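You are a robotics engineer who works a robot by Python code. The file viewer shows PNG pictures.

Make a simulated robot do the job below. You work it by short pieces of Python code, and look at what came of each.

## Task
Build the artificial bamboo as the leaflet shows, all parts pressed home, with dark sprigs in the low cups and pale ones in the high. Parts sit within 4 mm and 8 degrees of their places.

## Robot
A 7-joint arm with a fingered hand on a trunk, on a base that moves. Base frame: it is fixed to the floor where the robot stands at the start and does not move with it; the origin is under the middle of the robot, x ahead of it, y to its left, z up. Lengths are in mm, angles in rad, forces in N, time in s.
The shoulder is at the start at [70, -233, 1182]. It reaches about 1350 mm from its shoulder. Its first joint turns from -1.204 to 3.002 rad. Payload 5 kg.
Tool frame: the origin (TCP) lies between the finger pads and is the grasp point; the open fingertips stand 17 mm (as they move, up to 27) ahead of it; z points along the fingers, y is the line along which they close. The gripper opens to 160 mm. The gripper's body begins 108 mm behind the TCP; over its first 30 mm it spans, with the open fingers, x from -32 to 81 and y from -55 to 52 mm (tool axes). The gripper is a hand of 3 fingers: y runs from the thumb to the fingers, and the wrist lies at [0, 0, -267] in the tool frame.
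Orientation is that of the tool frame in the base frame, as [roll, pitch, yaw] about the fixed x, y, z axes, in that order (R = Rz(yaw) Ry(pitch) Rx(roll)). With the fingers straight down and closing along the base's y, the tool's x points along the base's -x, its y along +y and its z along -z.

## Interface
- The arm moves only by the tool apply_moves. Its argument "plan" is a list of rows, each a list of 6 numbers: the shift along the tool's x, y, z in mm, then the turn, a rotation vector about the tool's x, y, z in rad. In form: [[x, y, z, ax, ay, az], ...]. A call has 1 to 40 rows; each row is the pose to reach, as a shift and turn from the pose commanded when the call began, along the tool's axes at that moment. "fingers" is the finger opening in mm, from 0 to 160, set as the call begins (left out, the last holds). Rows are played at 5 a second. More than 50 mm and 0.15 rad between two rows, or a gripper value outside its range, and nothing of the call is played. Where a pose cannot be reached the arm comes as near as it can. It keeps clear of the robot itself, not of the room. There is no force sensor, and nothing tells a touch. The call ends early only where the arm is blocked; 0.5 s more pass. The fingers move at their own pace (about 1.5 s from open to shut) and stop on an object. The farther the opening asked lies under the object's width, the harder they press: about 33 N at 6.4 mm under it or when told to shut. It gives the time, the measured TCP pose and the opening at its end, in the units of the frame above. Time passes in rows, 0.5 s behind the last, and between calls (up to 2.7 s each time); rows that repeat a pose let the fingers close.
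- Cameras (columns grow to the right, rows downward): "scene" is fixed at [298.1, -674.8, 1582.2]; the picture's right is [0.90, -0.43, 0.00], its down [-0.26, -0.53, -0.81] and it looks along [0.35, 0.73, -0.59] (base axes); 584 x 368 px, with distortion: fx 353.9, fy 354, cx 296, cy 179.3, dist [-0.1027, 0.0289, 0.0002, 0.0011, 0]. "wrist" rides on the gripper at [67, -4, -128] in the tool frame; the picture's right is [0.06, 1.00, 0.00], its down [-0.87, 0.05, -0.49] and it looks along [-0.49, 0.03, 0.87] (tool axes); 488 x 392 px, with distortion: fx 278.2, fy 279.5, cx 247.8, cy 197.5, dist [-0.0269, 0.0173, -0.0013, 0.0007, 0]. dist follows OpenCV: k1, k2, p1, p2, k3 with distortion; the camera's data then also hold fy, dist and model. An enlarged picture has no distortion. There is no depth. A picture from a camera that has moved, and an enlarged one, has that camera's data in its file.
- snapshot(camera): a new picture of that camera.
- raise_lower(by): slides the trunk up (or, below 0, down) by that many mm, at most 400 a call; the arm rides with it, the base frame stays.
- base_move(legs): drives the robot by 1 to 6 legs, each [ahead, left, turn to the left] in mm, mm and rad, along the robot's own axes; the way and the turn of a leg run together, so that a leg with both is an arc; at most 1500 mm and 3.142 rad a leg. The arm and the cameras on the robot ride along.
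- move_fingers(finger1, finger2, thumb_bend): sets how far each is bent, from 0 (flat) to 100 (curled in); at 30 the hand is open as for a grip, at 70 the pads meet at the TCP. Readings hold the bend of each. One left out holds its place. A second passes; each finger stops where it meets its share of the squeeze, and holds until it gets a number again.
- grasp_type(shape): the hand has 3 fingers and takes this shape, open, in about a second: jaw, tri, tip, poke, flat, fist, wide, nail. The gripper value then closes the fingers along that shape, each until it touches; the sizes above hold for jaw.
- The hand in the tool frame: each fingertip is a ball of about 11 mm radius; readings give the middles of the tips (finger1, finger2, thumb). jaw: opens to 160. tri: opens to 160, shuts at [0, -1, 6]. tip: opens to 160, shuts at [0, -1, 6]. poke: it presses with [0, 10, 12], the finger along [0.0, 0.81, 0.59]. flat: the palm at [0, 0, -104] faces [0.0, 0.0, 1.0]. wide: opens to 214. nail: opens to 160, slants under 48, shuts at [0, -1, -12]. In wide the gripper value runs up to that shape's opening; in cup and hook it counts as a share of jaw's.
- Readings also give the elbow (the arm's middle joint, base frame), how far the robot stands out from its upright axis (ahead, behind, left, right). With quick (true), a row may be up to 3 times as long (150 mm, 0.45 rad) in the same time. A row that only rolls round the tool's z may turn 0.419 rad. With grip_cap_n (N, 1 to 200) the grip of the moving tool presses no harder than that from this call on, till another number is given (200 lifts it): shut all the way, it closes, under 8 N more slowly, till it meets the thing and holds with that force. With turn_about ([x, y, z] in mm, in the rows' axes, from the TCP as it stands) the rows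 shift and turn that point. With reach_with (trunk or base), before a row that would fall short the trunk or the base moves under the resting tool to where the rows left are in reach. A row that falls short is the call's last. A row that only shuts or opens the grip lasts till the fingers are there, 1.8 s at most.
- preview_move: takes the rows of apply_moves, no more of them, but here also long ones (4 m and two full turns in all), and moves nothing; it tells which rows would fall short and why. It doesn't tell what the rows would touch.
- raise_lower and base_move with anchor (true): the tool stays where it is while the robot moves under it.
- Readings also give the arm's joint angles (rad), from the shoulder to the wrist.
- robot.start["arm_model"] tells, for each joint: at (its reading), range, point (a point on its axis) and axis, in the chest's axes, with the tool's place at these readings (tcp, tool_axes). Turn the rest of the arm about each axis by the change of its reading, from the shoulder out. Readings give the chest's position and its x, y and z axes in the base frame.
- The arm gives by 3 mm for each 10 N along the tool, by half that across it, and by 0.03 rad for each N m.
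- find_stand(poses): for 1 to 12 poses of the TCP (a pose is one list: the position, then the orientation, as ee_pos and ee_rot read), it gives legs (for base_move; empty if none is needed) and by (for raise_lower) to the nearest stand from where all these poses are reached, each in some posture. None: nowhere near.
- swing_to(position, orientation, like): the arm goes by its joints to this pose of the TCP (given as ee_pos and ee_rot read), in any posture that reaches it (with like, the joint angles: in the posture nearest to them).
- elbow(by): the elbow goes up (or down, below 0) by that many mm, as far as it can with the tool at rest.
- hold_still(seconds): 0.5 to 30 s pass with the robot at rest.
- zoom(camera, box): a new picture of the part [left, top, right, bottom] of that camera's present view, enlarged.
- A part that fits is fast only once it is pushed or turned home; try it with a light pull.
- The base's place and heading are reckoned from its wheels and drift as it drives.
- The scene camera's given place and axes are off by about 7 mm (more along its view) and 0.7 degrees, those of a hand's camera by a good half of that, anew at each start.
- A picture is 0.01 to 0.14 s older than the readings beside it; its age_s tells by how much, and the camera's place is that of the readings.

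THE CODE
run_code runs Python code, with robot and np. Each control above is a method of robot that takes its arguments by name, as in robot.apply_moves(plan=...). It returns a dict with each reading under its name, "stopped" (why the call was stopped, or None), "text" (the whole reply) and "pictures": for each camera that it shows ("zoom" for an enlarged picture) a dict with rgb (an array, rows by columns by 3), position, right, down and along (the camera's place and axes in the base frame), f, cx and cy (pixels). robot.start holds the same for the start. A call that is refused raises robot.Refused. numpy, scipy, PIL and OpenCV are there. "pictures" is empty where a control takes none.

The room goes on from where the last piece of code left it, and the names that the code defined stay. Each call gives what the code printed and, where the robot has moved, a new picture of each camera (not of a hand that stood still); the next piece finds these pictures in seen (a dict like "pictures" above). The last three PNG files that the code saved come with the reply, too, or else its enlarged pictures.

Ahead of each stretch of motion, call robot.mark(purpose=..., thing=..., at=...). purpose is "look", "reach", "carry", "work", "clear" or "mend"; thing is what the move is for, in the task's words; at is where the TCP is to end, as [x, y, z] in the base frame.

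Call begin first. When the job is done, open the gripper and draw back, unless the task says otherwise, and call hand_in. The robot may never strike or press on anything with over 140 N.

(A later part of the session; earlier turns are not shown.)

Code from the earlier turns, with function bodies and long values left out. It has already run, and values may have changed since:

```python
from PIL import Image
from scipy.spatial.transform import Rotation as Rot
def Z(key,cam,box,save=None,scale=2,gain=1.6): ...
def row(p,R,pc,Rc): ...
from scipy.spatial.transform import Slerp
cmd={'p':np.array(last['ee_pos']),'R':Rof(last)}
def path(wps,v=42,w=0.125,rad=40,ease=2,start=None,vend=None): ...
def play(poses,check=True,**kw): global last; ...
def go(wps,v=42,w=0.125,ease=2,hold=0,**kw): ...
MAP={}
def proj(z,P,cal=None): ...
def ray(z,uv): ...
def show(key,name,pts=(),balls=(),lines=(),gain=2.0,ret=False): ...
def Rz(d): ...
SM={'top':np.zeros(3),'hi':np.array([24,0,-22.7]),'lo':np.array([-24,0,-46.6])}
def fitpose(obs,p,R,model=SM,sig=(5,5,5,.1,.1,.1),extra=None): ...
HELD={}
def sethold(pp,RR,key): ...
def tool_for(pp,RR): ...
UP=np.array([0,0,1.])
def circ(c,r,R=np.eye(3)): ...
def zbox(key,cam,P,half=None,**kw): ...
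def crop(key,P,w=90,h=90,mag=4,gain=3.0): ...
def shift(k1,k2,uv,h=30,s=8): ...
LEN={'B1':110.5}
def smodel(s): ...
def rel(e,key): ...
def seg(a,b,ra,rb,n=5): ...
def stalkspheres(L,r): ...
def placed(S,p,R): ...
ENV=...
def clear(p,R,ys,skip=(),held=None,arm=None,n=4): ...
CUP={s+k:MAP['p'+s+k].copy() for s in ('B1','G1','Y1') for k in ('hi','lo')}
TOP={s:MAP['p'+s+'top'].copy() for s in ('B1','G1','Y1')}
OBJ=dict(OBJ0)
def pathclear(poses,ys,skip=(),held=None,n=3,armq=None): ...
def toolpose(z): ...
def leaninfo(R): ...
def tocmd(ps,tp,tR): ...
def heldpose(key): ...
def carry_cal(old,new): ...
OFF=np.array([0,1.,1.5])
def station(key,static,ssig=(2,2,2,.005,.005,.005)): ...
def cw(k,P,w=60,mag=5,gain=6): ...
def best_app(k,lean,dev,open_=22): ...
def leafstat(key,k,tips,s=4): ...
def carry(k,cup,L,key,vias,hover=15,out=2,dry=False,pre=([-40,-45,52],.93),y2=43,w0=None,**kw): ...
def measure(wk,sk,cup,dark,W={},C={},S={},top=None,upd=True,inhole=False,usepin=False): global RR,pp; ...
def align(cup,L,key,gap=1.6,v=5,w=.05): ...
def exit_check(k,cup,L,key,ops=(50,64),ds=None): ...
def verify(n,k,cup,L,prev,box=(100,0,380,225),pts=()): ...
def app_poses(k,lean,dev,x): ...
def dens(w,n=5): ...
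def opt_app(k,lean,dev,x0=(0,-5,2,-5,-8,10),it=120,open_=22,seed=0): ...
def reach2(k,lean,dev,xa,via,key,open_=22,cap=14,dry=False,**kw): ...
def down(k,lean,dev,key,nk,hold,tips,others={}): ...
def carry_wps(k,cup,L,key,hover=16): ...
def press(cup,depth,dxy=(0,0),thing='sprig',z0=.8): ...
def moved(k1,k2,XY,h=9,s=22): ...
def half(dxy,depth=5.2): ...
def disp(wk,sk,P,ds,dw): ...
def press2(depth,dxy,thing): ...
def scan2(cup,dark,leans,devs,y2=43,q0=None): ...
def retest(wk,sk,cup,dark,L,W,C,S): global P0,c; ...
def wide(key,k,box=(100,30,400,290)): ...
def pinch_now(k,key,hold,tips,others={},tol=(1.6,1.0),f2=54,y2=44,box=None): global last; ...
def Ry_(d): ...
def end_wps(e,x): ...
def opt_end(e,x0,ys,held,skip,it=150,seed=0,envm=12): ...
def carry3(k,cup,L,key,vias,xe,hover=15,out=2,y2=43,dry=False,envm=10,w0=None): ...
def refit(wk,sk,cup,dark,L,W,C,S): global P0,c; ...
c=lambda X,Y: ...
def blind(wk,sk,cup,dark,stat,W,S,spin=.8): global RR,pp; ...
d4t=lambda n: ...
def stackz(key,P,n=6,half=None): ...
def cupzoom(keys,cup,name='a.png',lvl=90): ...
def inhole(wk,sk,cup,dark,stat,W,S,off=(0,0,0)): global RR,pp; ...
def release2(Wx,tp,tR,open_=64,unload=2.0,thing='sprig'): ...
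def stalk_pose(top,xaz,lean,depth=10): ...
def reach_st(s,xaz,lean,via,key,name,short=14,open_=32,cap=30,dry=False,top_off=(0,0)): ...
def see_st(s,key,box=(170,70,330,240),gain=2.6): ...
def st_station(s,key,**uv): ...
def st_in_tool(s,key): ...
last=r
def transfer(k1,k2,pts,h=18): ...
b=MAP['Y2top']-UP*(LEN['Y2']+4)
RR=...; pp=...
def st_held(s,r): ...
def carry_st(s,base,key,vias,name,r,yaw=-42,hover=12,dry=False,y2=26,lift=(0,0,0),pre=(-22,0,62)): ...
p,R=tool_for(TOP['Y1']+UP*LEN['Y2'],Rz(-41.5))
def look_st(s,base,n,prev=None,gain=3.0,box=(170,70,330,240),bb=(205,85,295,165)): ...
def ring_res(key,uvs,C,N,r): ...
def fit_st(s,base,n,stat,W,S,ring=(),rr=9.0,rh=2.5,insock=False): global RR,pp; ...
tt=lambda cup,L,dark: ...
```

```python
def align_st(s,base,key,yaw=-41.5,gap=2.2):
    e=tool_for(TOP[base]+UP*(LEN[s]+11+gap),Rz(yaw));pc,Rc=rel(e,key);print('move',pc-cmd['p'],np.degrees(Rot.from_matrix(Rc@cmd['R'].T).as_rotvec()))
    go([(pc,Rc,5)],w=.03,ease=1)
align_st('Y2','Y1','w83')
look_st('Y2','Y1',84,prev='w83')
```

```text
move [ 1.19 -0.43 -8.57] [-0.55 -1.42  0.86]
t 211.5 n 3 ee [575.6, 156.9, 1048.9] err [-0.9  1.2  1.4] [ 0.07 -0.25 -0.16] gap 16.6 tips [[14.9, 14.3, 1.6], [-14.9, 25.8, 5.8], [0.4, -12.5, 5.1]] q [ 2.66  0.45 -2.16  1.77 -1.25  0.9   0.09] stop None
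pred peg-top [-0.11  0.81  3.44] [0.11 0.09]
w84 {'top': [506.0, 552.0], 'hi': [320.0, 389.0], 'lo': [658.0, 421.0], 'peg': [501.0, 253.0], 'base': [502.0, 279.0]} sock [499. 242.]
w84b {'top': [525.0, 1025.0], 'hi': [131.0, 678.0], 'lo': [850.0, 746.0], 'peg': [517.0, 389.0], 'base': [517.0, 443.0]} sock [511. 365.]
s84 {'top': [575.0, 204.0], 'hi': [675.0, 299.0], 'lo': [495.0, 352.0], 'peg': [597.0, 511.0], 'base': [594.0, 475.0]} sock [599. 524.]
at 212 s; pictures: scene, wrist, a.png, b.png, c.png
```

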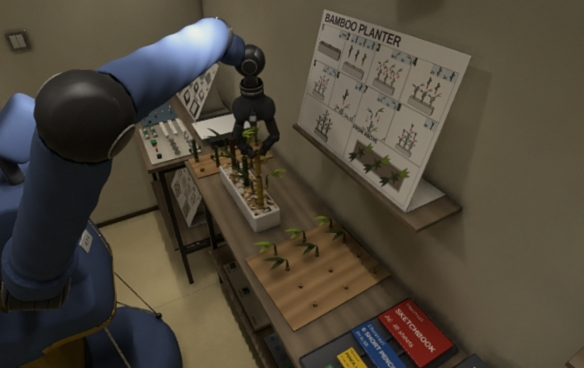

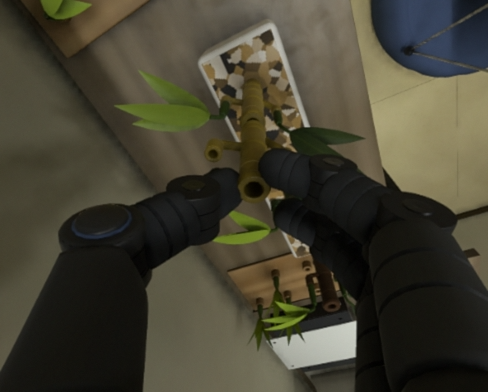

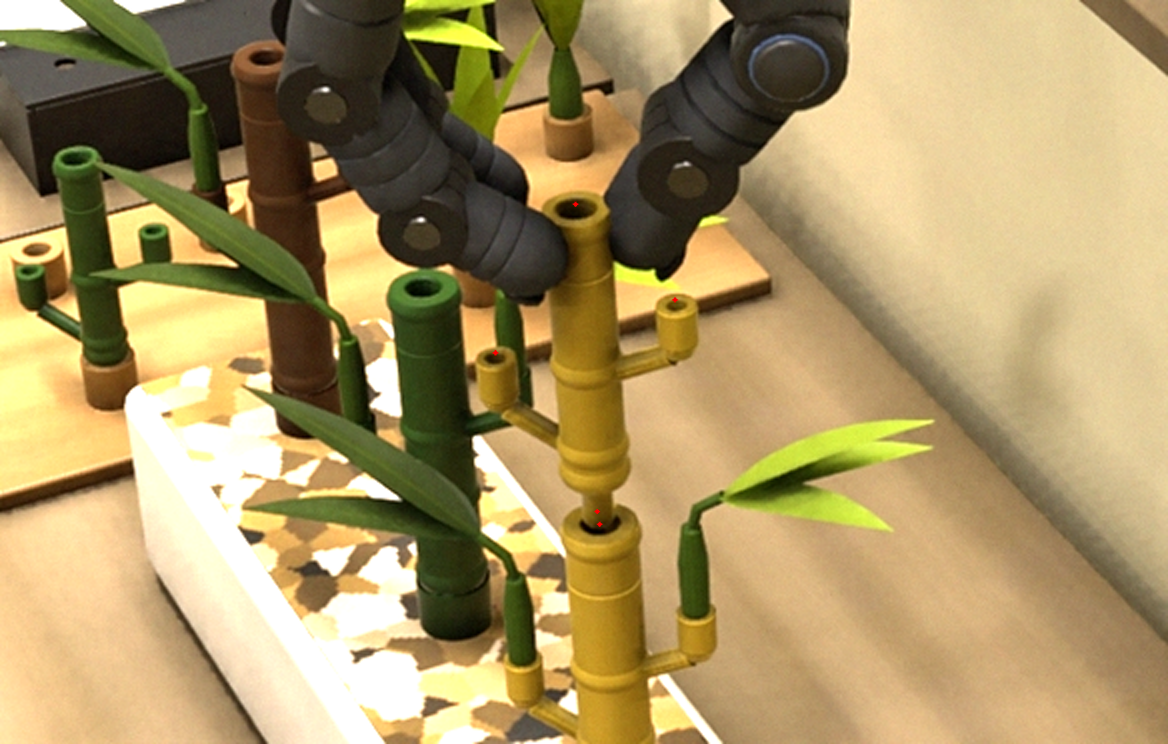

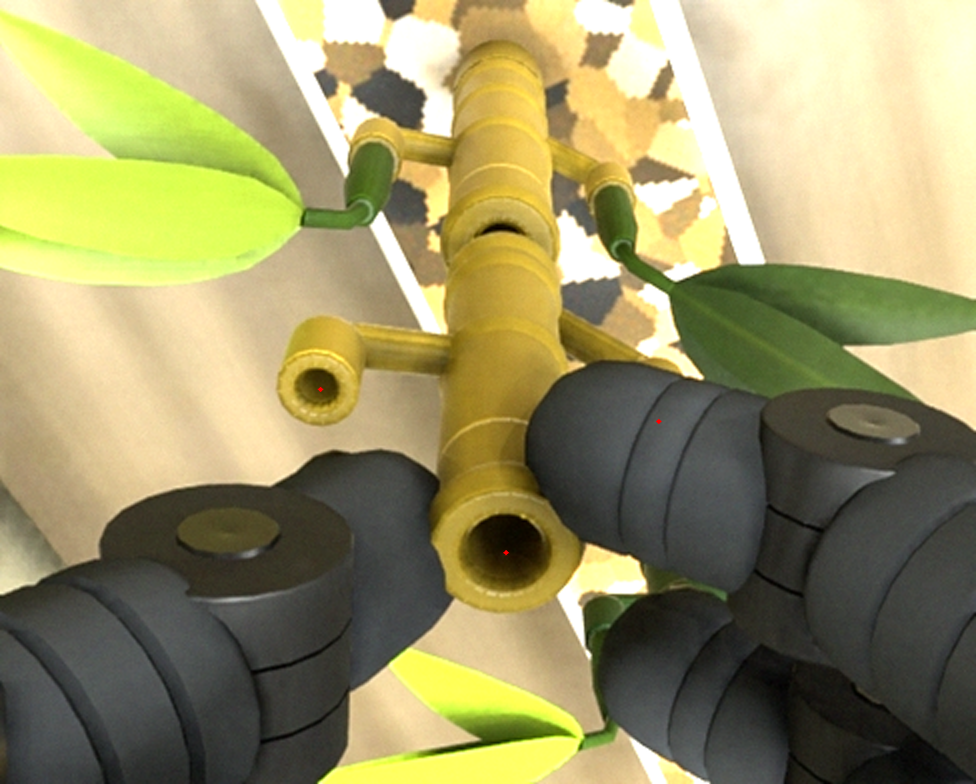

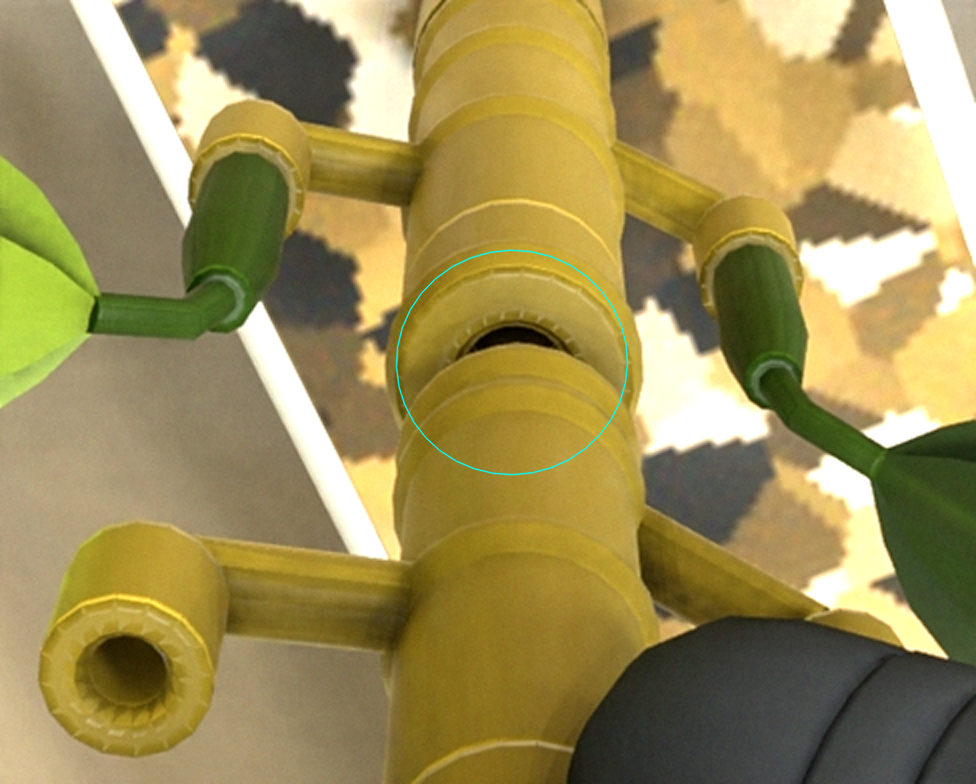

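```python
RING=[(520,343),(441,371),(596,373),(404,425),(634,426)]
fit_st('Y2','Y1',84,[('w84b',TOP['Y1'],(514.5,377),2),('w84b',tt('Y1hi',0,0),(217,299),5),('w84b',tt('Y1lo',0,0),(775,384),5)],dict(top=(505,554),hi=(318,386)),dict(top=(575,209),hi=(677,304),lo=(495,357),peg=(597,519)),ring=RING,rr=8.75)
Image.fromarray(crop('s84',TOP['Y1']+UP*6,w=50,h=60,mag=14,gain=3)).save('a.png')
```

```text
cam [-0.74 -0.12  0.  ] [-0.    0.02 -0.  ] [0.1, 0.5, 0.0, -1.0, -0.1, -0.4]
fit [ 571.23  154.25 1051.32] tilt [0.37 0.35] yaw -41.9 sd [0.15 0.24 0.23] [0.19 0.15 0.46] res [-0.3 -0.8  1.7  1.5  1.8 -0.4 -1.2  0.8  1.3  0.6  0.4 -2.1 -0.9 -0.5 -1.2  0.4  0.2]
peg-sock [-0.36 -0.1   2.3 ] base-sock [-0.28 -0.03 13.3 ] top [0.23 0.45]
at 212 s; pictures: a.png
```

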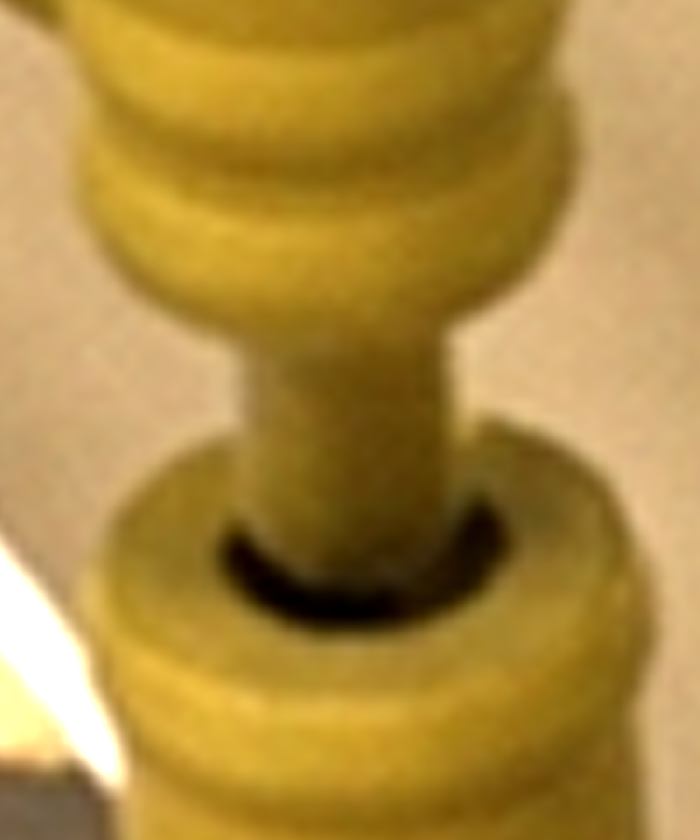

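```python
p0=cmd['p'].copy();R0=cmd['R'];d=np.array([.45,-.1,0])
play([(p0+d-UP*z,R0) for z in (.8,3,5.8,8.6)])
look_st('Y2','Y1',85,prev='w84')
print(shift('s84','s85',(575,209),10,18),shift('s84','s85',(595,470),10,18),shift('s84','s85',(603,575),10,4))
```

```text
t 212.6 n 4 ee [575.1, 156.8, 1040.1] err [-1.9  1.2  1.2] [ 0.07 -0.25 -0.16] gap 16.6 tips [[14.9, 14.3, 1.6], [-14.9, 25.8, 5.8], [0.4, -12.5, 5.1]] q [ 2.66  0.46 -2.15  1.78 -1.24  0.89  0.1 ] stop None
pred peg-top [-0.67 -0.13 -5.87] [0.35 0.33]
w85 {'top': [505.0, 553.0], 'hi': [321.0, 388.0], 'lo': [658.0, 421.0], 'peg': [502.0, 252.0], 'base': [503.0, 277.0]} sock [499. 267.]
w85b {'top': [523.0, 1026.0], 'hi': [132.0, 676.0], 'lo': [849.0, 746.0], 'peg': [519.0, 386.0], 'base': [519.0, 440.0]} sock [511. 418.]
s85 {'top': [578.0, 238.0], 'hi': [676.0, 334.0], 'lo': [498.0, 386.0], 'peg': [598.0, 544.0], 'base': [596.0, 508.0]} sock [599. 524.]
(array([ 2.48, 26.1 ]), 0.98) (array([ 2.03, 24.14]), 0.98) (array([-0.17, -0.24]), 0.98)
at 213 s; pictures: scene, wrist, a.png, b.png, c.png
```

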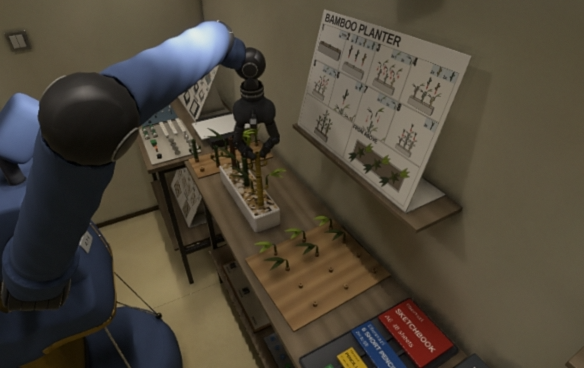

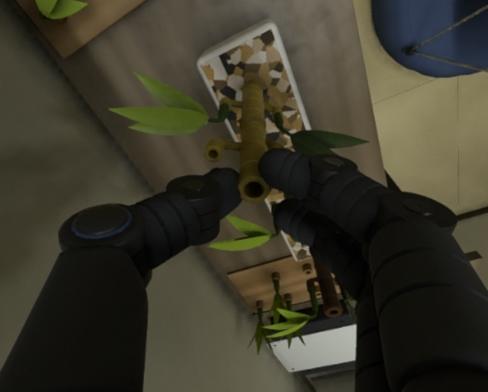

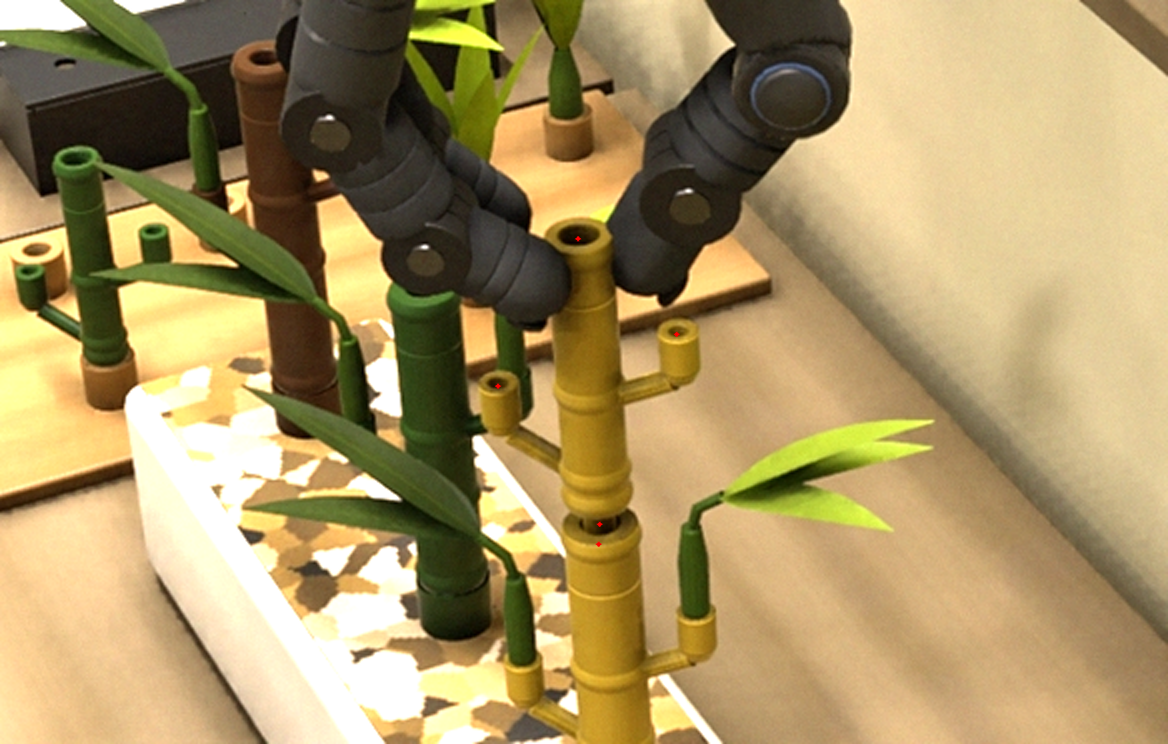

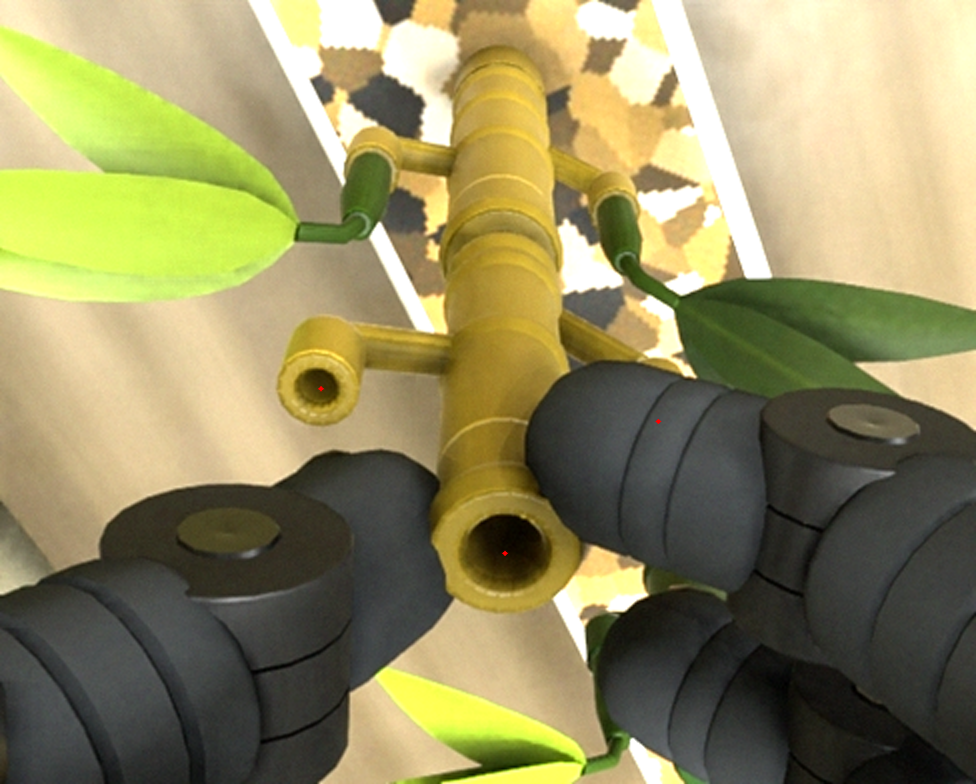

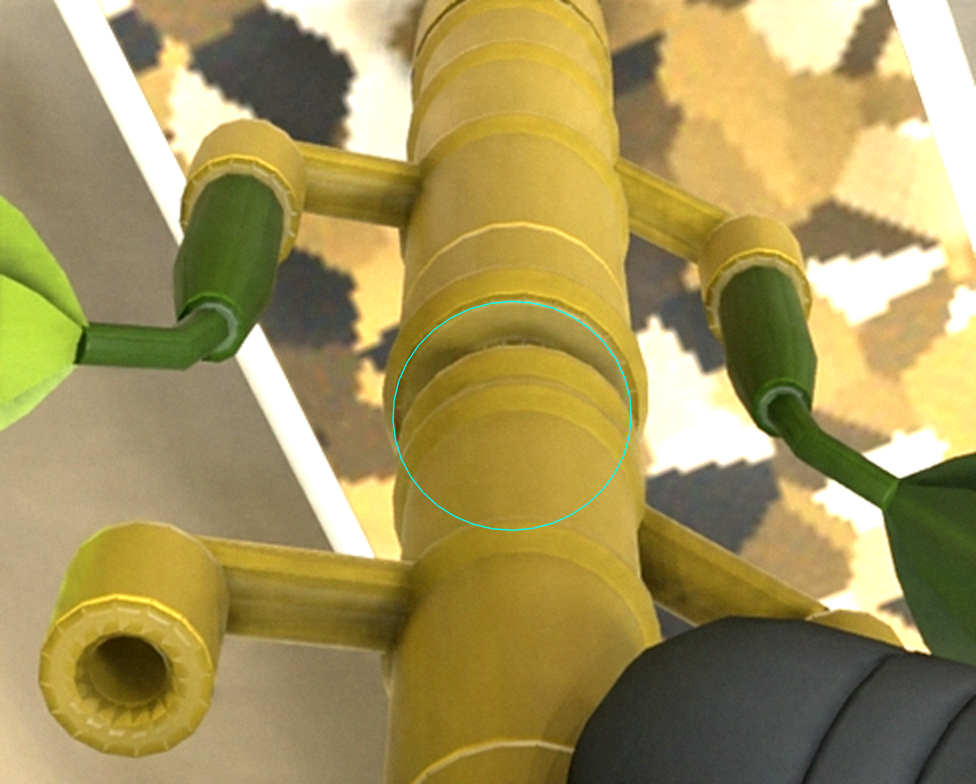

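```python
fit_st('Y2','Y1',85,[('w85b',TOP['Y1'],(516,406),2),('w85b',tt('Y1hi',0,0),(208,328),5),('w85b',tt('Y1lo',0,0),(785,410),5)],dict(top=(505,554),hi=(318,386)),dict(top=(577.5,235),hi=(679,330),lo=(498,382)),ring=RING,rr=8.75,insock=True)
```

```text
cam [-0.19  0.44  0.19] [ 0.01  0.   -0.01] [0.1, 0.7, 0.1, -1.3, -0.2, -0.3]
fit [ 571.28  154.29 1044.03] tilt [0.15 0.07] yaw -41.9 sd [0.16 0.27 0.27] [0.21 0.17 0.46] res [-0.2 -1.2  0.9  1.2  1.3 -0.4 -1.4 -0.1  1.  -0.5 -0.6 -0.5 -0.8  0.1  0.5  0.1  0.8]
peg-sock [ 0.04  0.39 -4.99] base-sock [0.07 0.4  6.01] top [0.28 0.49]
at 213 s; pictures: none, as the robot has not moved
```

```python
p0=cmd['p'].copy();R0=cmd['R']
robot.mark(purpose='work',thing='thin yellow stalk',at=list(p0+OFF-UP*6.5))
play([(p0+np.array(d_),R0) for d_ in ([-.25,-.4,-3],[-.3,-.5,-6],[-.25,-.4,-9],[-.2,-.25,-12])])
look_st('Y2','Y1',86,prev='w85')
print(shift('s85','s86',(577,235),10,18),shift('s85','s86',(679,340),8,18),shift('s85','s86',(603,590),10,4),shift('s85','s86',(696,630),10,4),'finger',shift('s85','s86',(420,260),10,20))
```

```text
t 213.8 n 4 ee [576.2, 157.3, 1033.2] err [-0.6  2.   6.3] [ 0.1  -0.33 -0.16] gap 16.2 tips [[14.9, 14.3, 1.6], [-14.9, 25.8, 5.8], [0.4, -12.5, 5.1]] q [ 2.64  0.46 -2.15  1.8  -1.24  0.87  0.11] stop None
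pred peg-top [  0.31   0.2  -13.97] [0.1  0.07]
w86 {'top': [505.0, 552.0], 'hi': [319.0, 388.0], 'lo': [658.0, 421.0], 'peg': [502.0, 253.0], 'base': [502.0, 278.0]} sock [503. 283.]
w86b {'top': [523.0, 1025.0], 'hi': [129.0, 676.0], 'lo': [850.0, 747.0], 'peg': [517.0, 388.0], 'base': [518.0, 442.0]} sock [521. 453.]
s86 {'top': [582.0, 267.0], 'hi': [680.0, 361.0], 'lo': [503.0, 412.0], 'peg': [603.0, 568.0], 'base': [601.0, 533.0]} sock [599. 524.]
(array([ 1.33, 24.83]), 0.93) (array([ 1.49, 23.73]), 0.96) (array([-0.2,  0.2]), 0.98) (array([-0.46,  0.15]), 0.99) finger (array([ 2.19, 29.58]), 0.95)
at 214 s; pictures: scene, wrist, a.png, b.png, c.png
```

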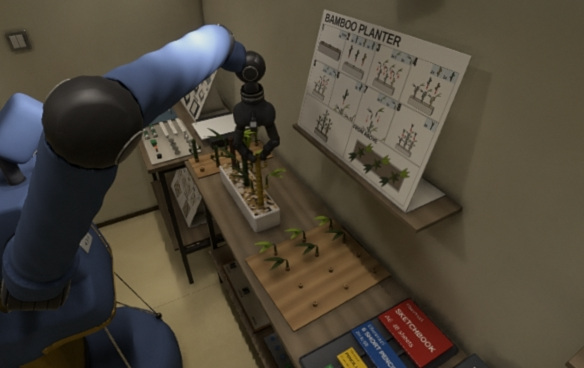

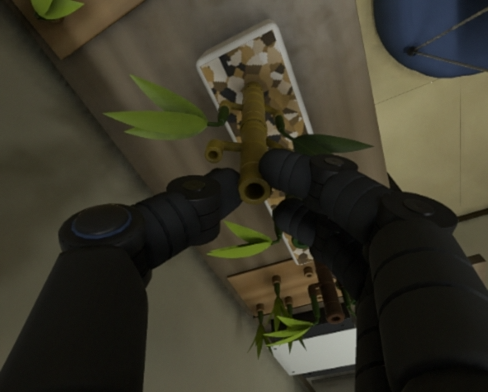

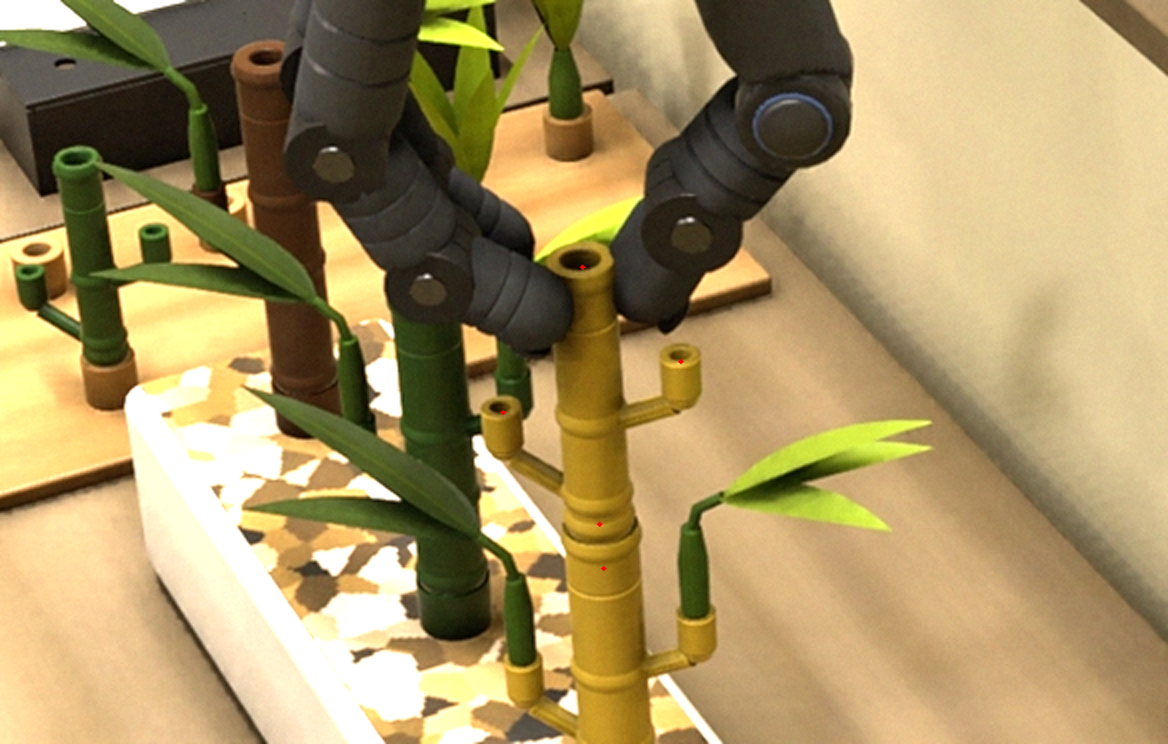

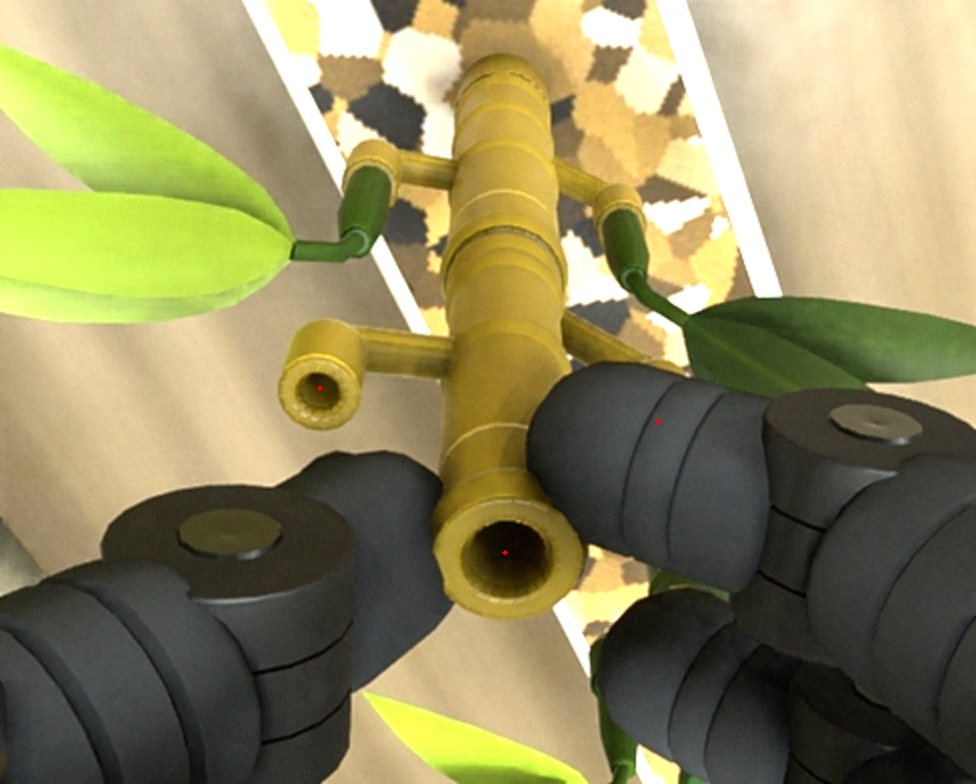

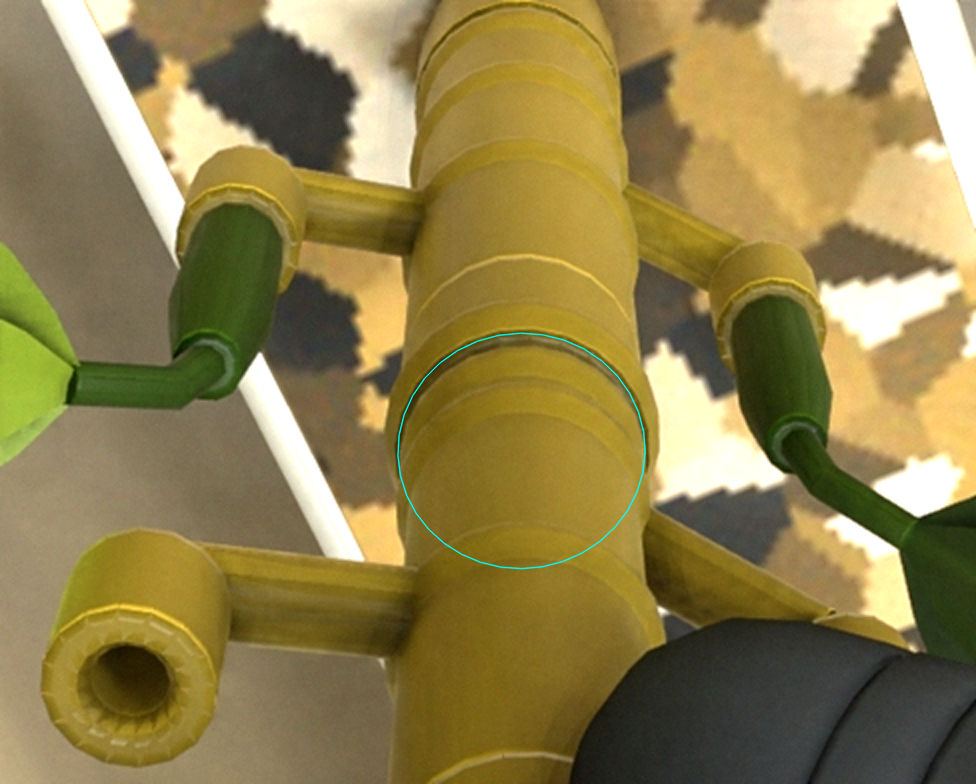

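```python
p0=cmd['p'].copy();R0=cmd['R']
play([(p0+[-.05,-.12,3.6],R0),(p0+[-.1,-.25,7.2],R0)])
zbox('s87','scene',TOP['Y1']+UP*45)
print(shift('s86','s87',(579,260),10,14),shift('s86','s87',(680,365),8,14),shift('s86','s87',(603,590),10,6),'finger',shift('s86','s87',(425,290),10,14))
Image.fromarray(np.hstack([crop(k,TOP['Y1']+UP*35,w=130,h=200,mag=4,gain=3) for k in ('s86','s87')])).save('a.png')
```

```text
t 214.6 n 2 ee [576.6, 157.1, 1033.7] err [-0.1  2.  -0.4] [ 0.07 -0.25 -0.16] gap 16.3 tips [[14.9, 15.0, 1.4], [-14.9, 25.8, 5.8], [0.4, -12.5, 5.1]] q [ 2.65  0.46 -2.15  1.8  -1.23  0.88  0.12] stop None
(array([-0.16,  0.07]), 1.0) (array([-0.2 ,  0.16]), 0.99) (array([0.06, 0.03]), 0.98) finger (array([ 0.12, -3.56]), 0.96)
at 215 s; pictures: scene, wrist, a.png
```

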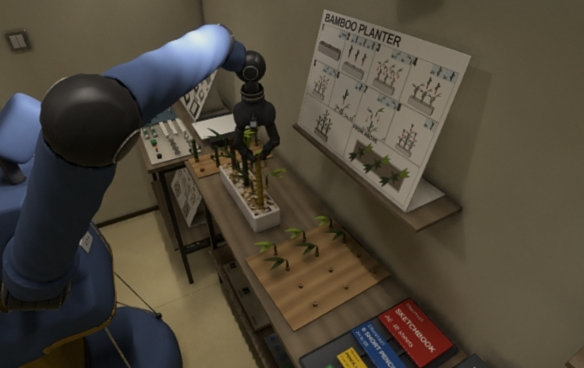

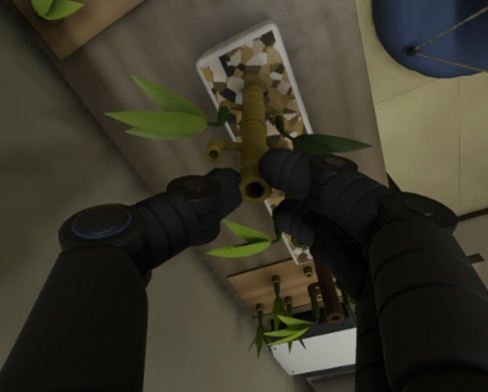

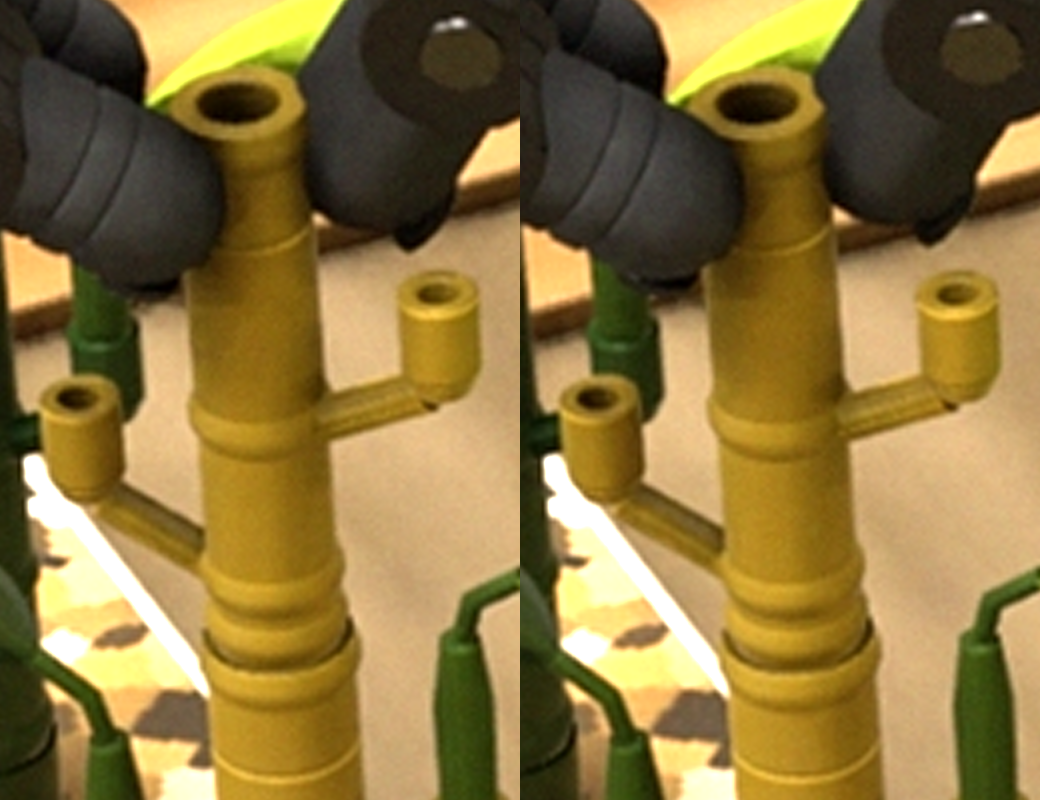

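```python
TOP['Y2']=TOP['Y1']+UP*(LEN['Y2']-.9);OBJ['Y2']=placed(stalkspheres(LEN['Y2'],7.9),TOP['Y2'],Rz(-42))
tp,tR=toolpose('w86');tp=tp+UP*.5
Wx=[(tp+[0,0,20],tR,16),(tp+[-14,10,48],tR,30)]
cl=pathclear(path(Wx,start=(tp,tR),v=8,w=.03,ease=3),(27,27,-28),n=5);print(cl)
release2(Wx,tp,tR,open_=32,unload=-1.4,thing='thin yellow stalk')
zbox('s88','scene',TOP['Y1']+UP*45);Z('w88','wrist',[170,40,330,210])
print(shift('s86','s88',(680,365),8,6),shift('s86','s88',(500,420),8,6),shift('s86','s88',(696,630),10,6))
Mm=[TOP['Y2']+Rz(-42)@SM[k] for k in SM];show('s88','a.png',pts=Mm,gain=3);show('w88','b.png',pts=Mm,gain=2.6)
```

```text
[(6.9, 'f1', 'Y2'), (9.1, 'th', 'Y2'), (12.8, 'f2', 'Y2'), (13.3, 'th', 'shelf'), (31.8, 'th', 'leaflet')]
t 215.3 n 1 ee [575.0, 155.3, 1034.3] err [-1.7  0.2  1.6] [ 0.07 -0.25 -0.16] gap 18.4 tips [[15.0, 12.5, 2.0], [-14.9, 25.8, 5.8], [0.1, -17.7, 5.8]] q [ 2.65  0.46 -2.15  1.8  -1.23  0.88  0.12] stop None
t 217.0 n 6 ee [561.5, 166.0, 1082.9] err [-1.2  0.9  2.2] [ 0.07 -0.25 -0.16] gap 31.5 tips [[15.0, 26.0, 7.3], [-14.6, 26.7, 5.8], [0.5, -27.7, 5.0]] q [ 2.71  0.43 -2.15  1.74 -1.27  0.96  0.07] stop None
(array([ 0.79, -1.35]), 0.83) (array([ 0.74, -0.92]), 0.86) (array([ 0.12, -0.32]), 0.97)
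at 217 s; pictures: scene, wrist, a.png, b.png
```

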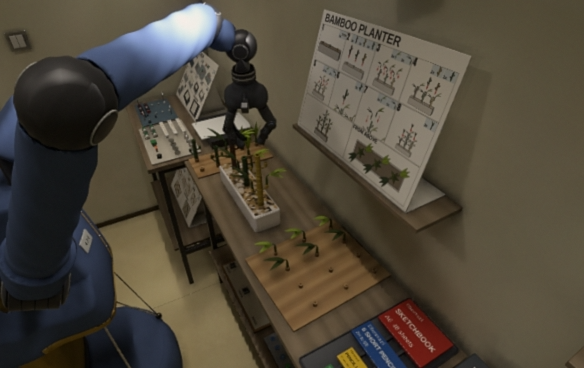

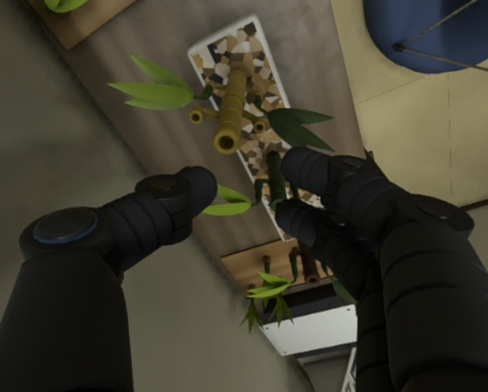

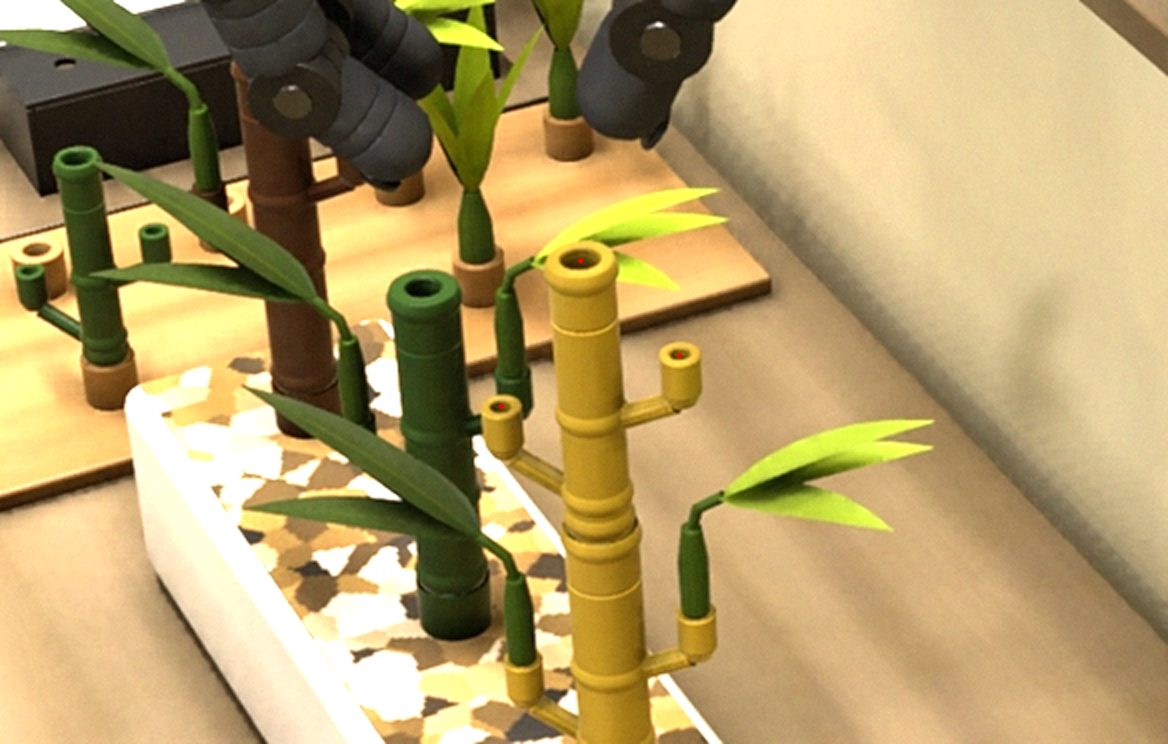

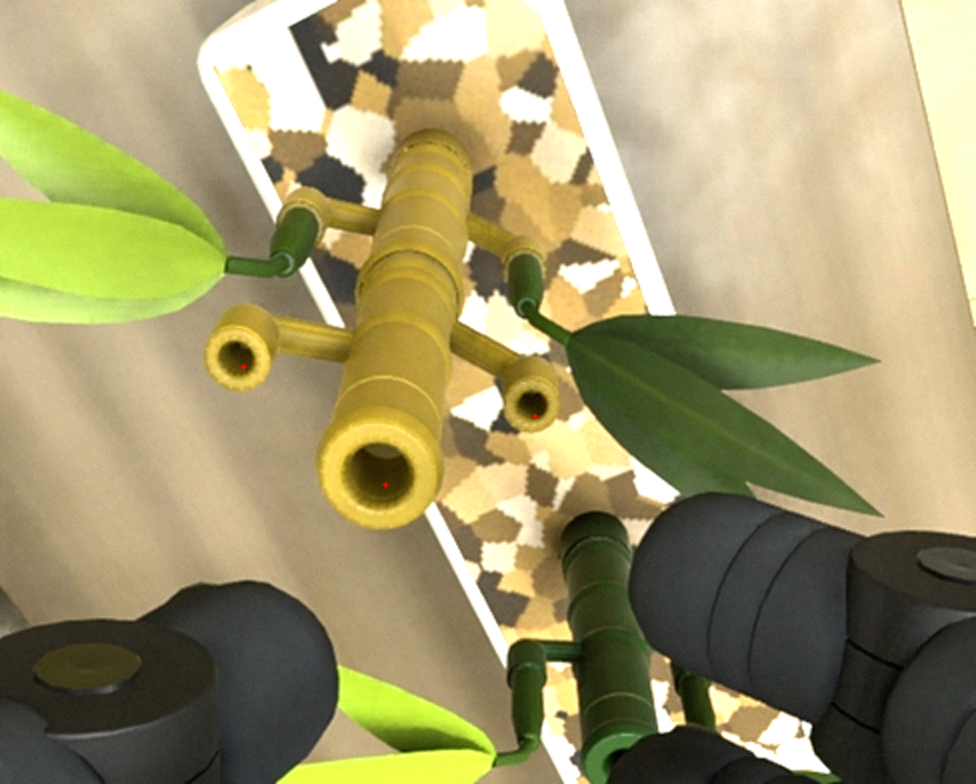

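```python
CUP['Y2hi']=TOP['Y2']+Rz(-41.6)@SM['hi']+[.1,0,0];CUP['Y2lo']=TOP['Y2']+Rz(-41.6)@SM['lo']
reach_st('G2',262,5,[((495,310,1085),.4),((455,510,1050),.9)],'w90','medium green stalk',top_off=(0,-6))
```

```text
17 [(10.2, 'f1', 'G2'), (11.3, 'th', 'G2'), (17.8, 'f2', 'G2'), (32.2, 'th', 'Y2'), (38.1, 'th', 'd6'), (43.7, 'th', 'shelf')]
t 221.4 n 17 ee [458.8, 600.6, 900.4] err [-0.6  1.6  0.9] [ 0.08 -0.16 -0.1 ] gap 31.2 tips [[15.0, 26.0, 7.3], [-14.6, 26.7, 5.8], [0.5, -27.7, 5.0]] q [ 2.4  -0.12 -1.8   1.66 -1.02  0.74  0.5 ] stop None
{'top': [494.0, 481.0], 'hi': [343.0, 285.0], 'lo': [613.0, 414.0]}
at 221 s; pictures: scene, wrist, a.png
```

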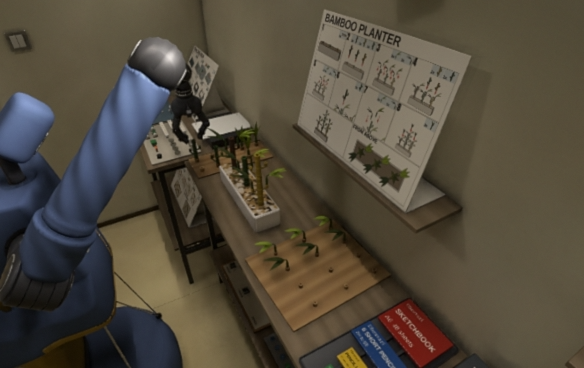

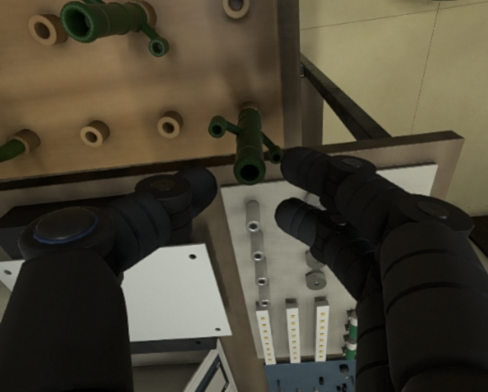

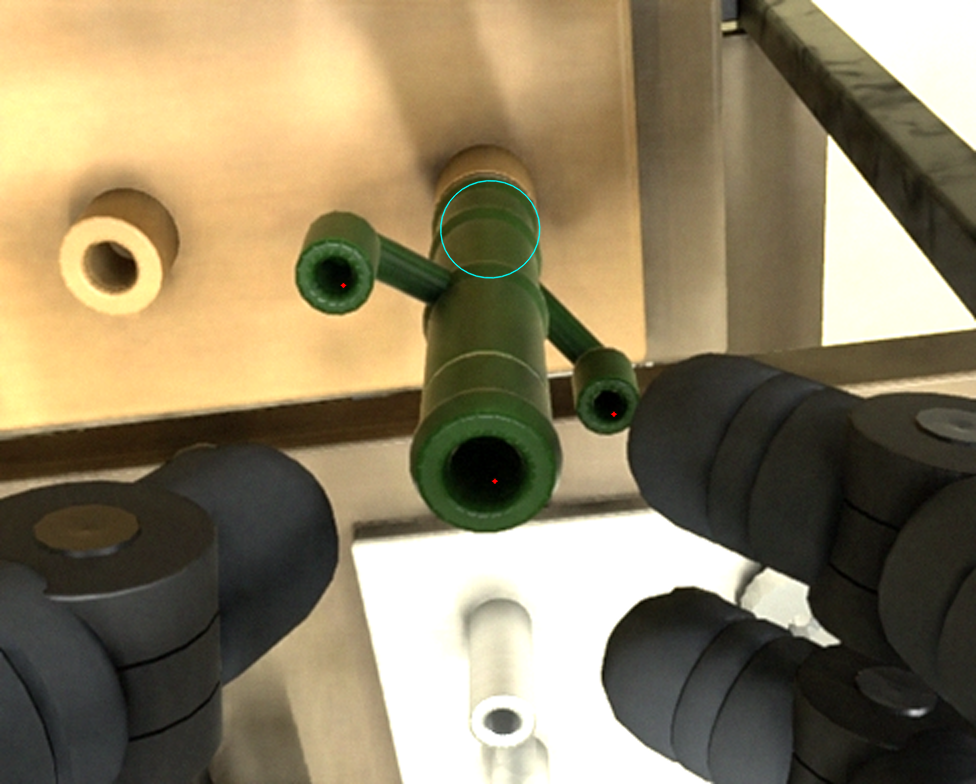

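```python
SPT=np.array([7.9,1.0,5.2])
st_station('G2','w90',top=(486,473),hi=(335,276),lo=(607,405))
p,R=stalk_pose(MAP['G2top'],262,5,depth=10.5);pc,Rc=rel((p,R),'w90');print(pc-cmd['p'])
go([(pc,Rc,8)],ease=1)
see_st('G2','w91')
```

```text
cam [-0.86  0.95  0.2 ] [ 0.06  0.02 -0.01] [0.1, -0.8, -0.2, 0.1, 0.2, 1.0]
[  0.68  -0.87 -13.54]
t 222.4 n 3 ee [460.3, 599.3, 886.9] err [0.3 1.2 1. ] [ 0.07 -0.34 -0.04] gap 31.2 tips [[15.0, 26.0, 7.3], [-14.6, 26.7, 5.8], [0.5, -27.7, 5.0]] q [ 2.4  -0.12 -1.82  1.67 -1.    0.73  0.51] stop None
{'top': [500.0, 554.0], 'hi': [338.0, 340.0], 'lo': [625.0, 465.0]}
at 222 s; pictures: scene, wrist, a.png
```

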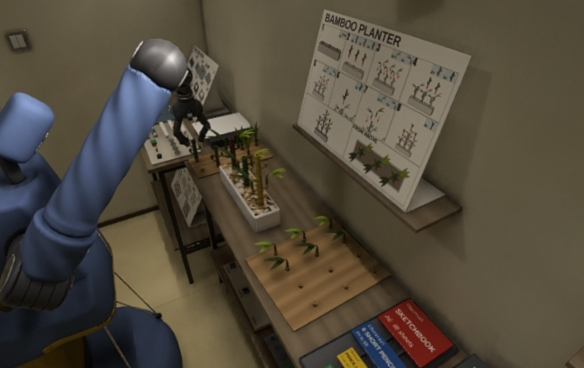

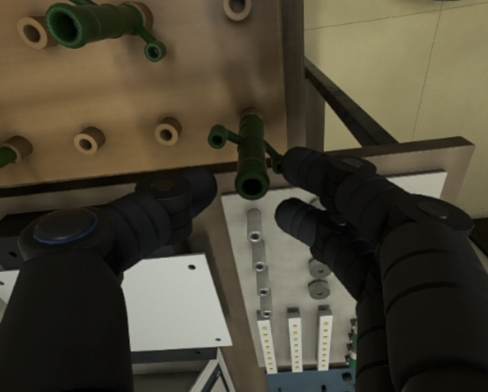

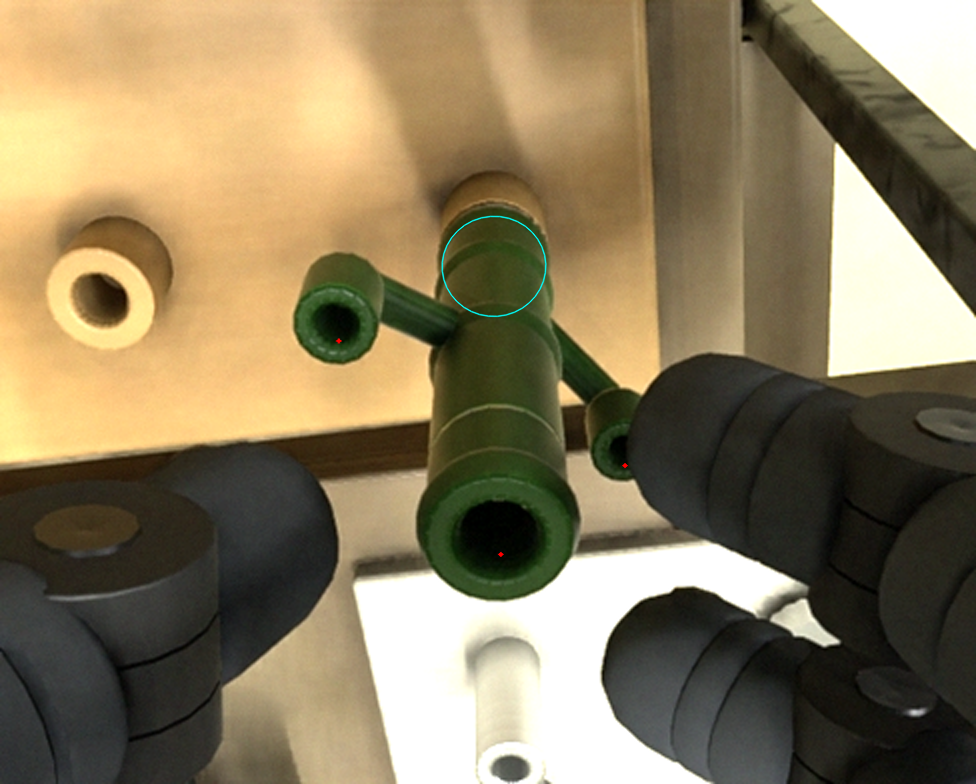

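```python
st_station('G2','w91',top=(498,538),hi=(336,323),lo=(623,450))
g=st_in_tool('G2','w91');acr=(g[0]-7.4)*.89-(g[1]-.3)*.45;print('across',acr)
if abs(acr)<1.0:
    r=robot.move_fingers(finger1=78,thumb_bend=69.3);last=r;print(r['bend'],r['fingertips'])
    see_st('G2','w92',gain=3.2);carry_cal('w91','w92')
    zbox('s92','scene',MAP['G2top']-UP*35,save='b.png',gain=3.5)
```

```text
cam [-0.1   1.76  0.41] [ 0.07  0.   -0.  ] [0.1, -0.9, -0.3, 0.2, 0.2, 1.0]
axis at tip level [8.05 1.54 5.2 ] depth 9.9
across 0.021774057125973356
[69.0, 62.0, 69.0] [[15.0, 14.2, 4.4], [-14.6, 26.7, 5.8], [0.2, -14.5, 5.3]]
{'top': [497.0, 554.0], 'hi': [336.0, 341.0], 'lo': [622.0, 465.0]}
at 224 s; pictures: scene, wrist, a.png, b.png
```

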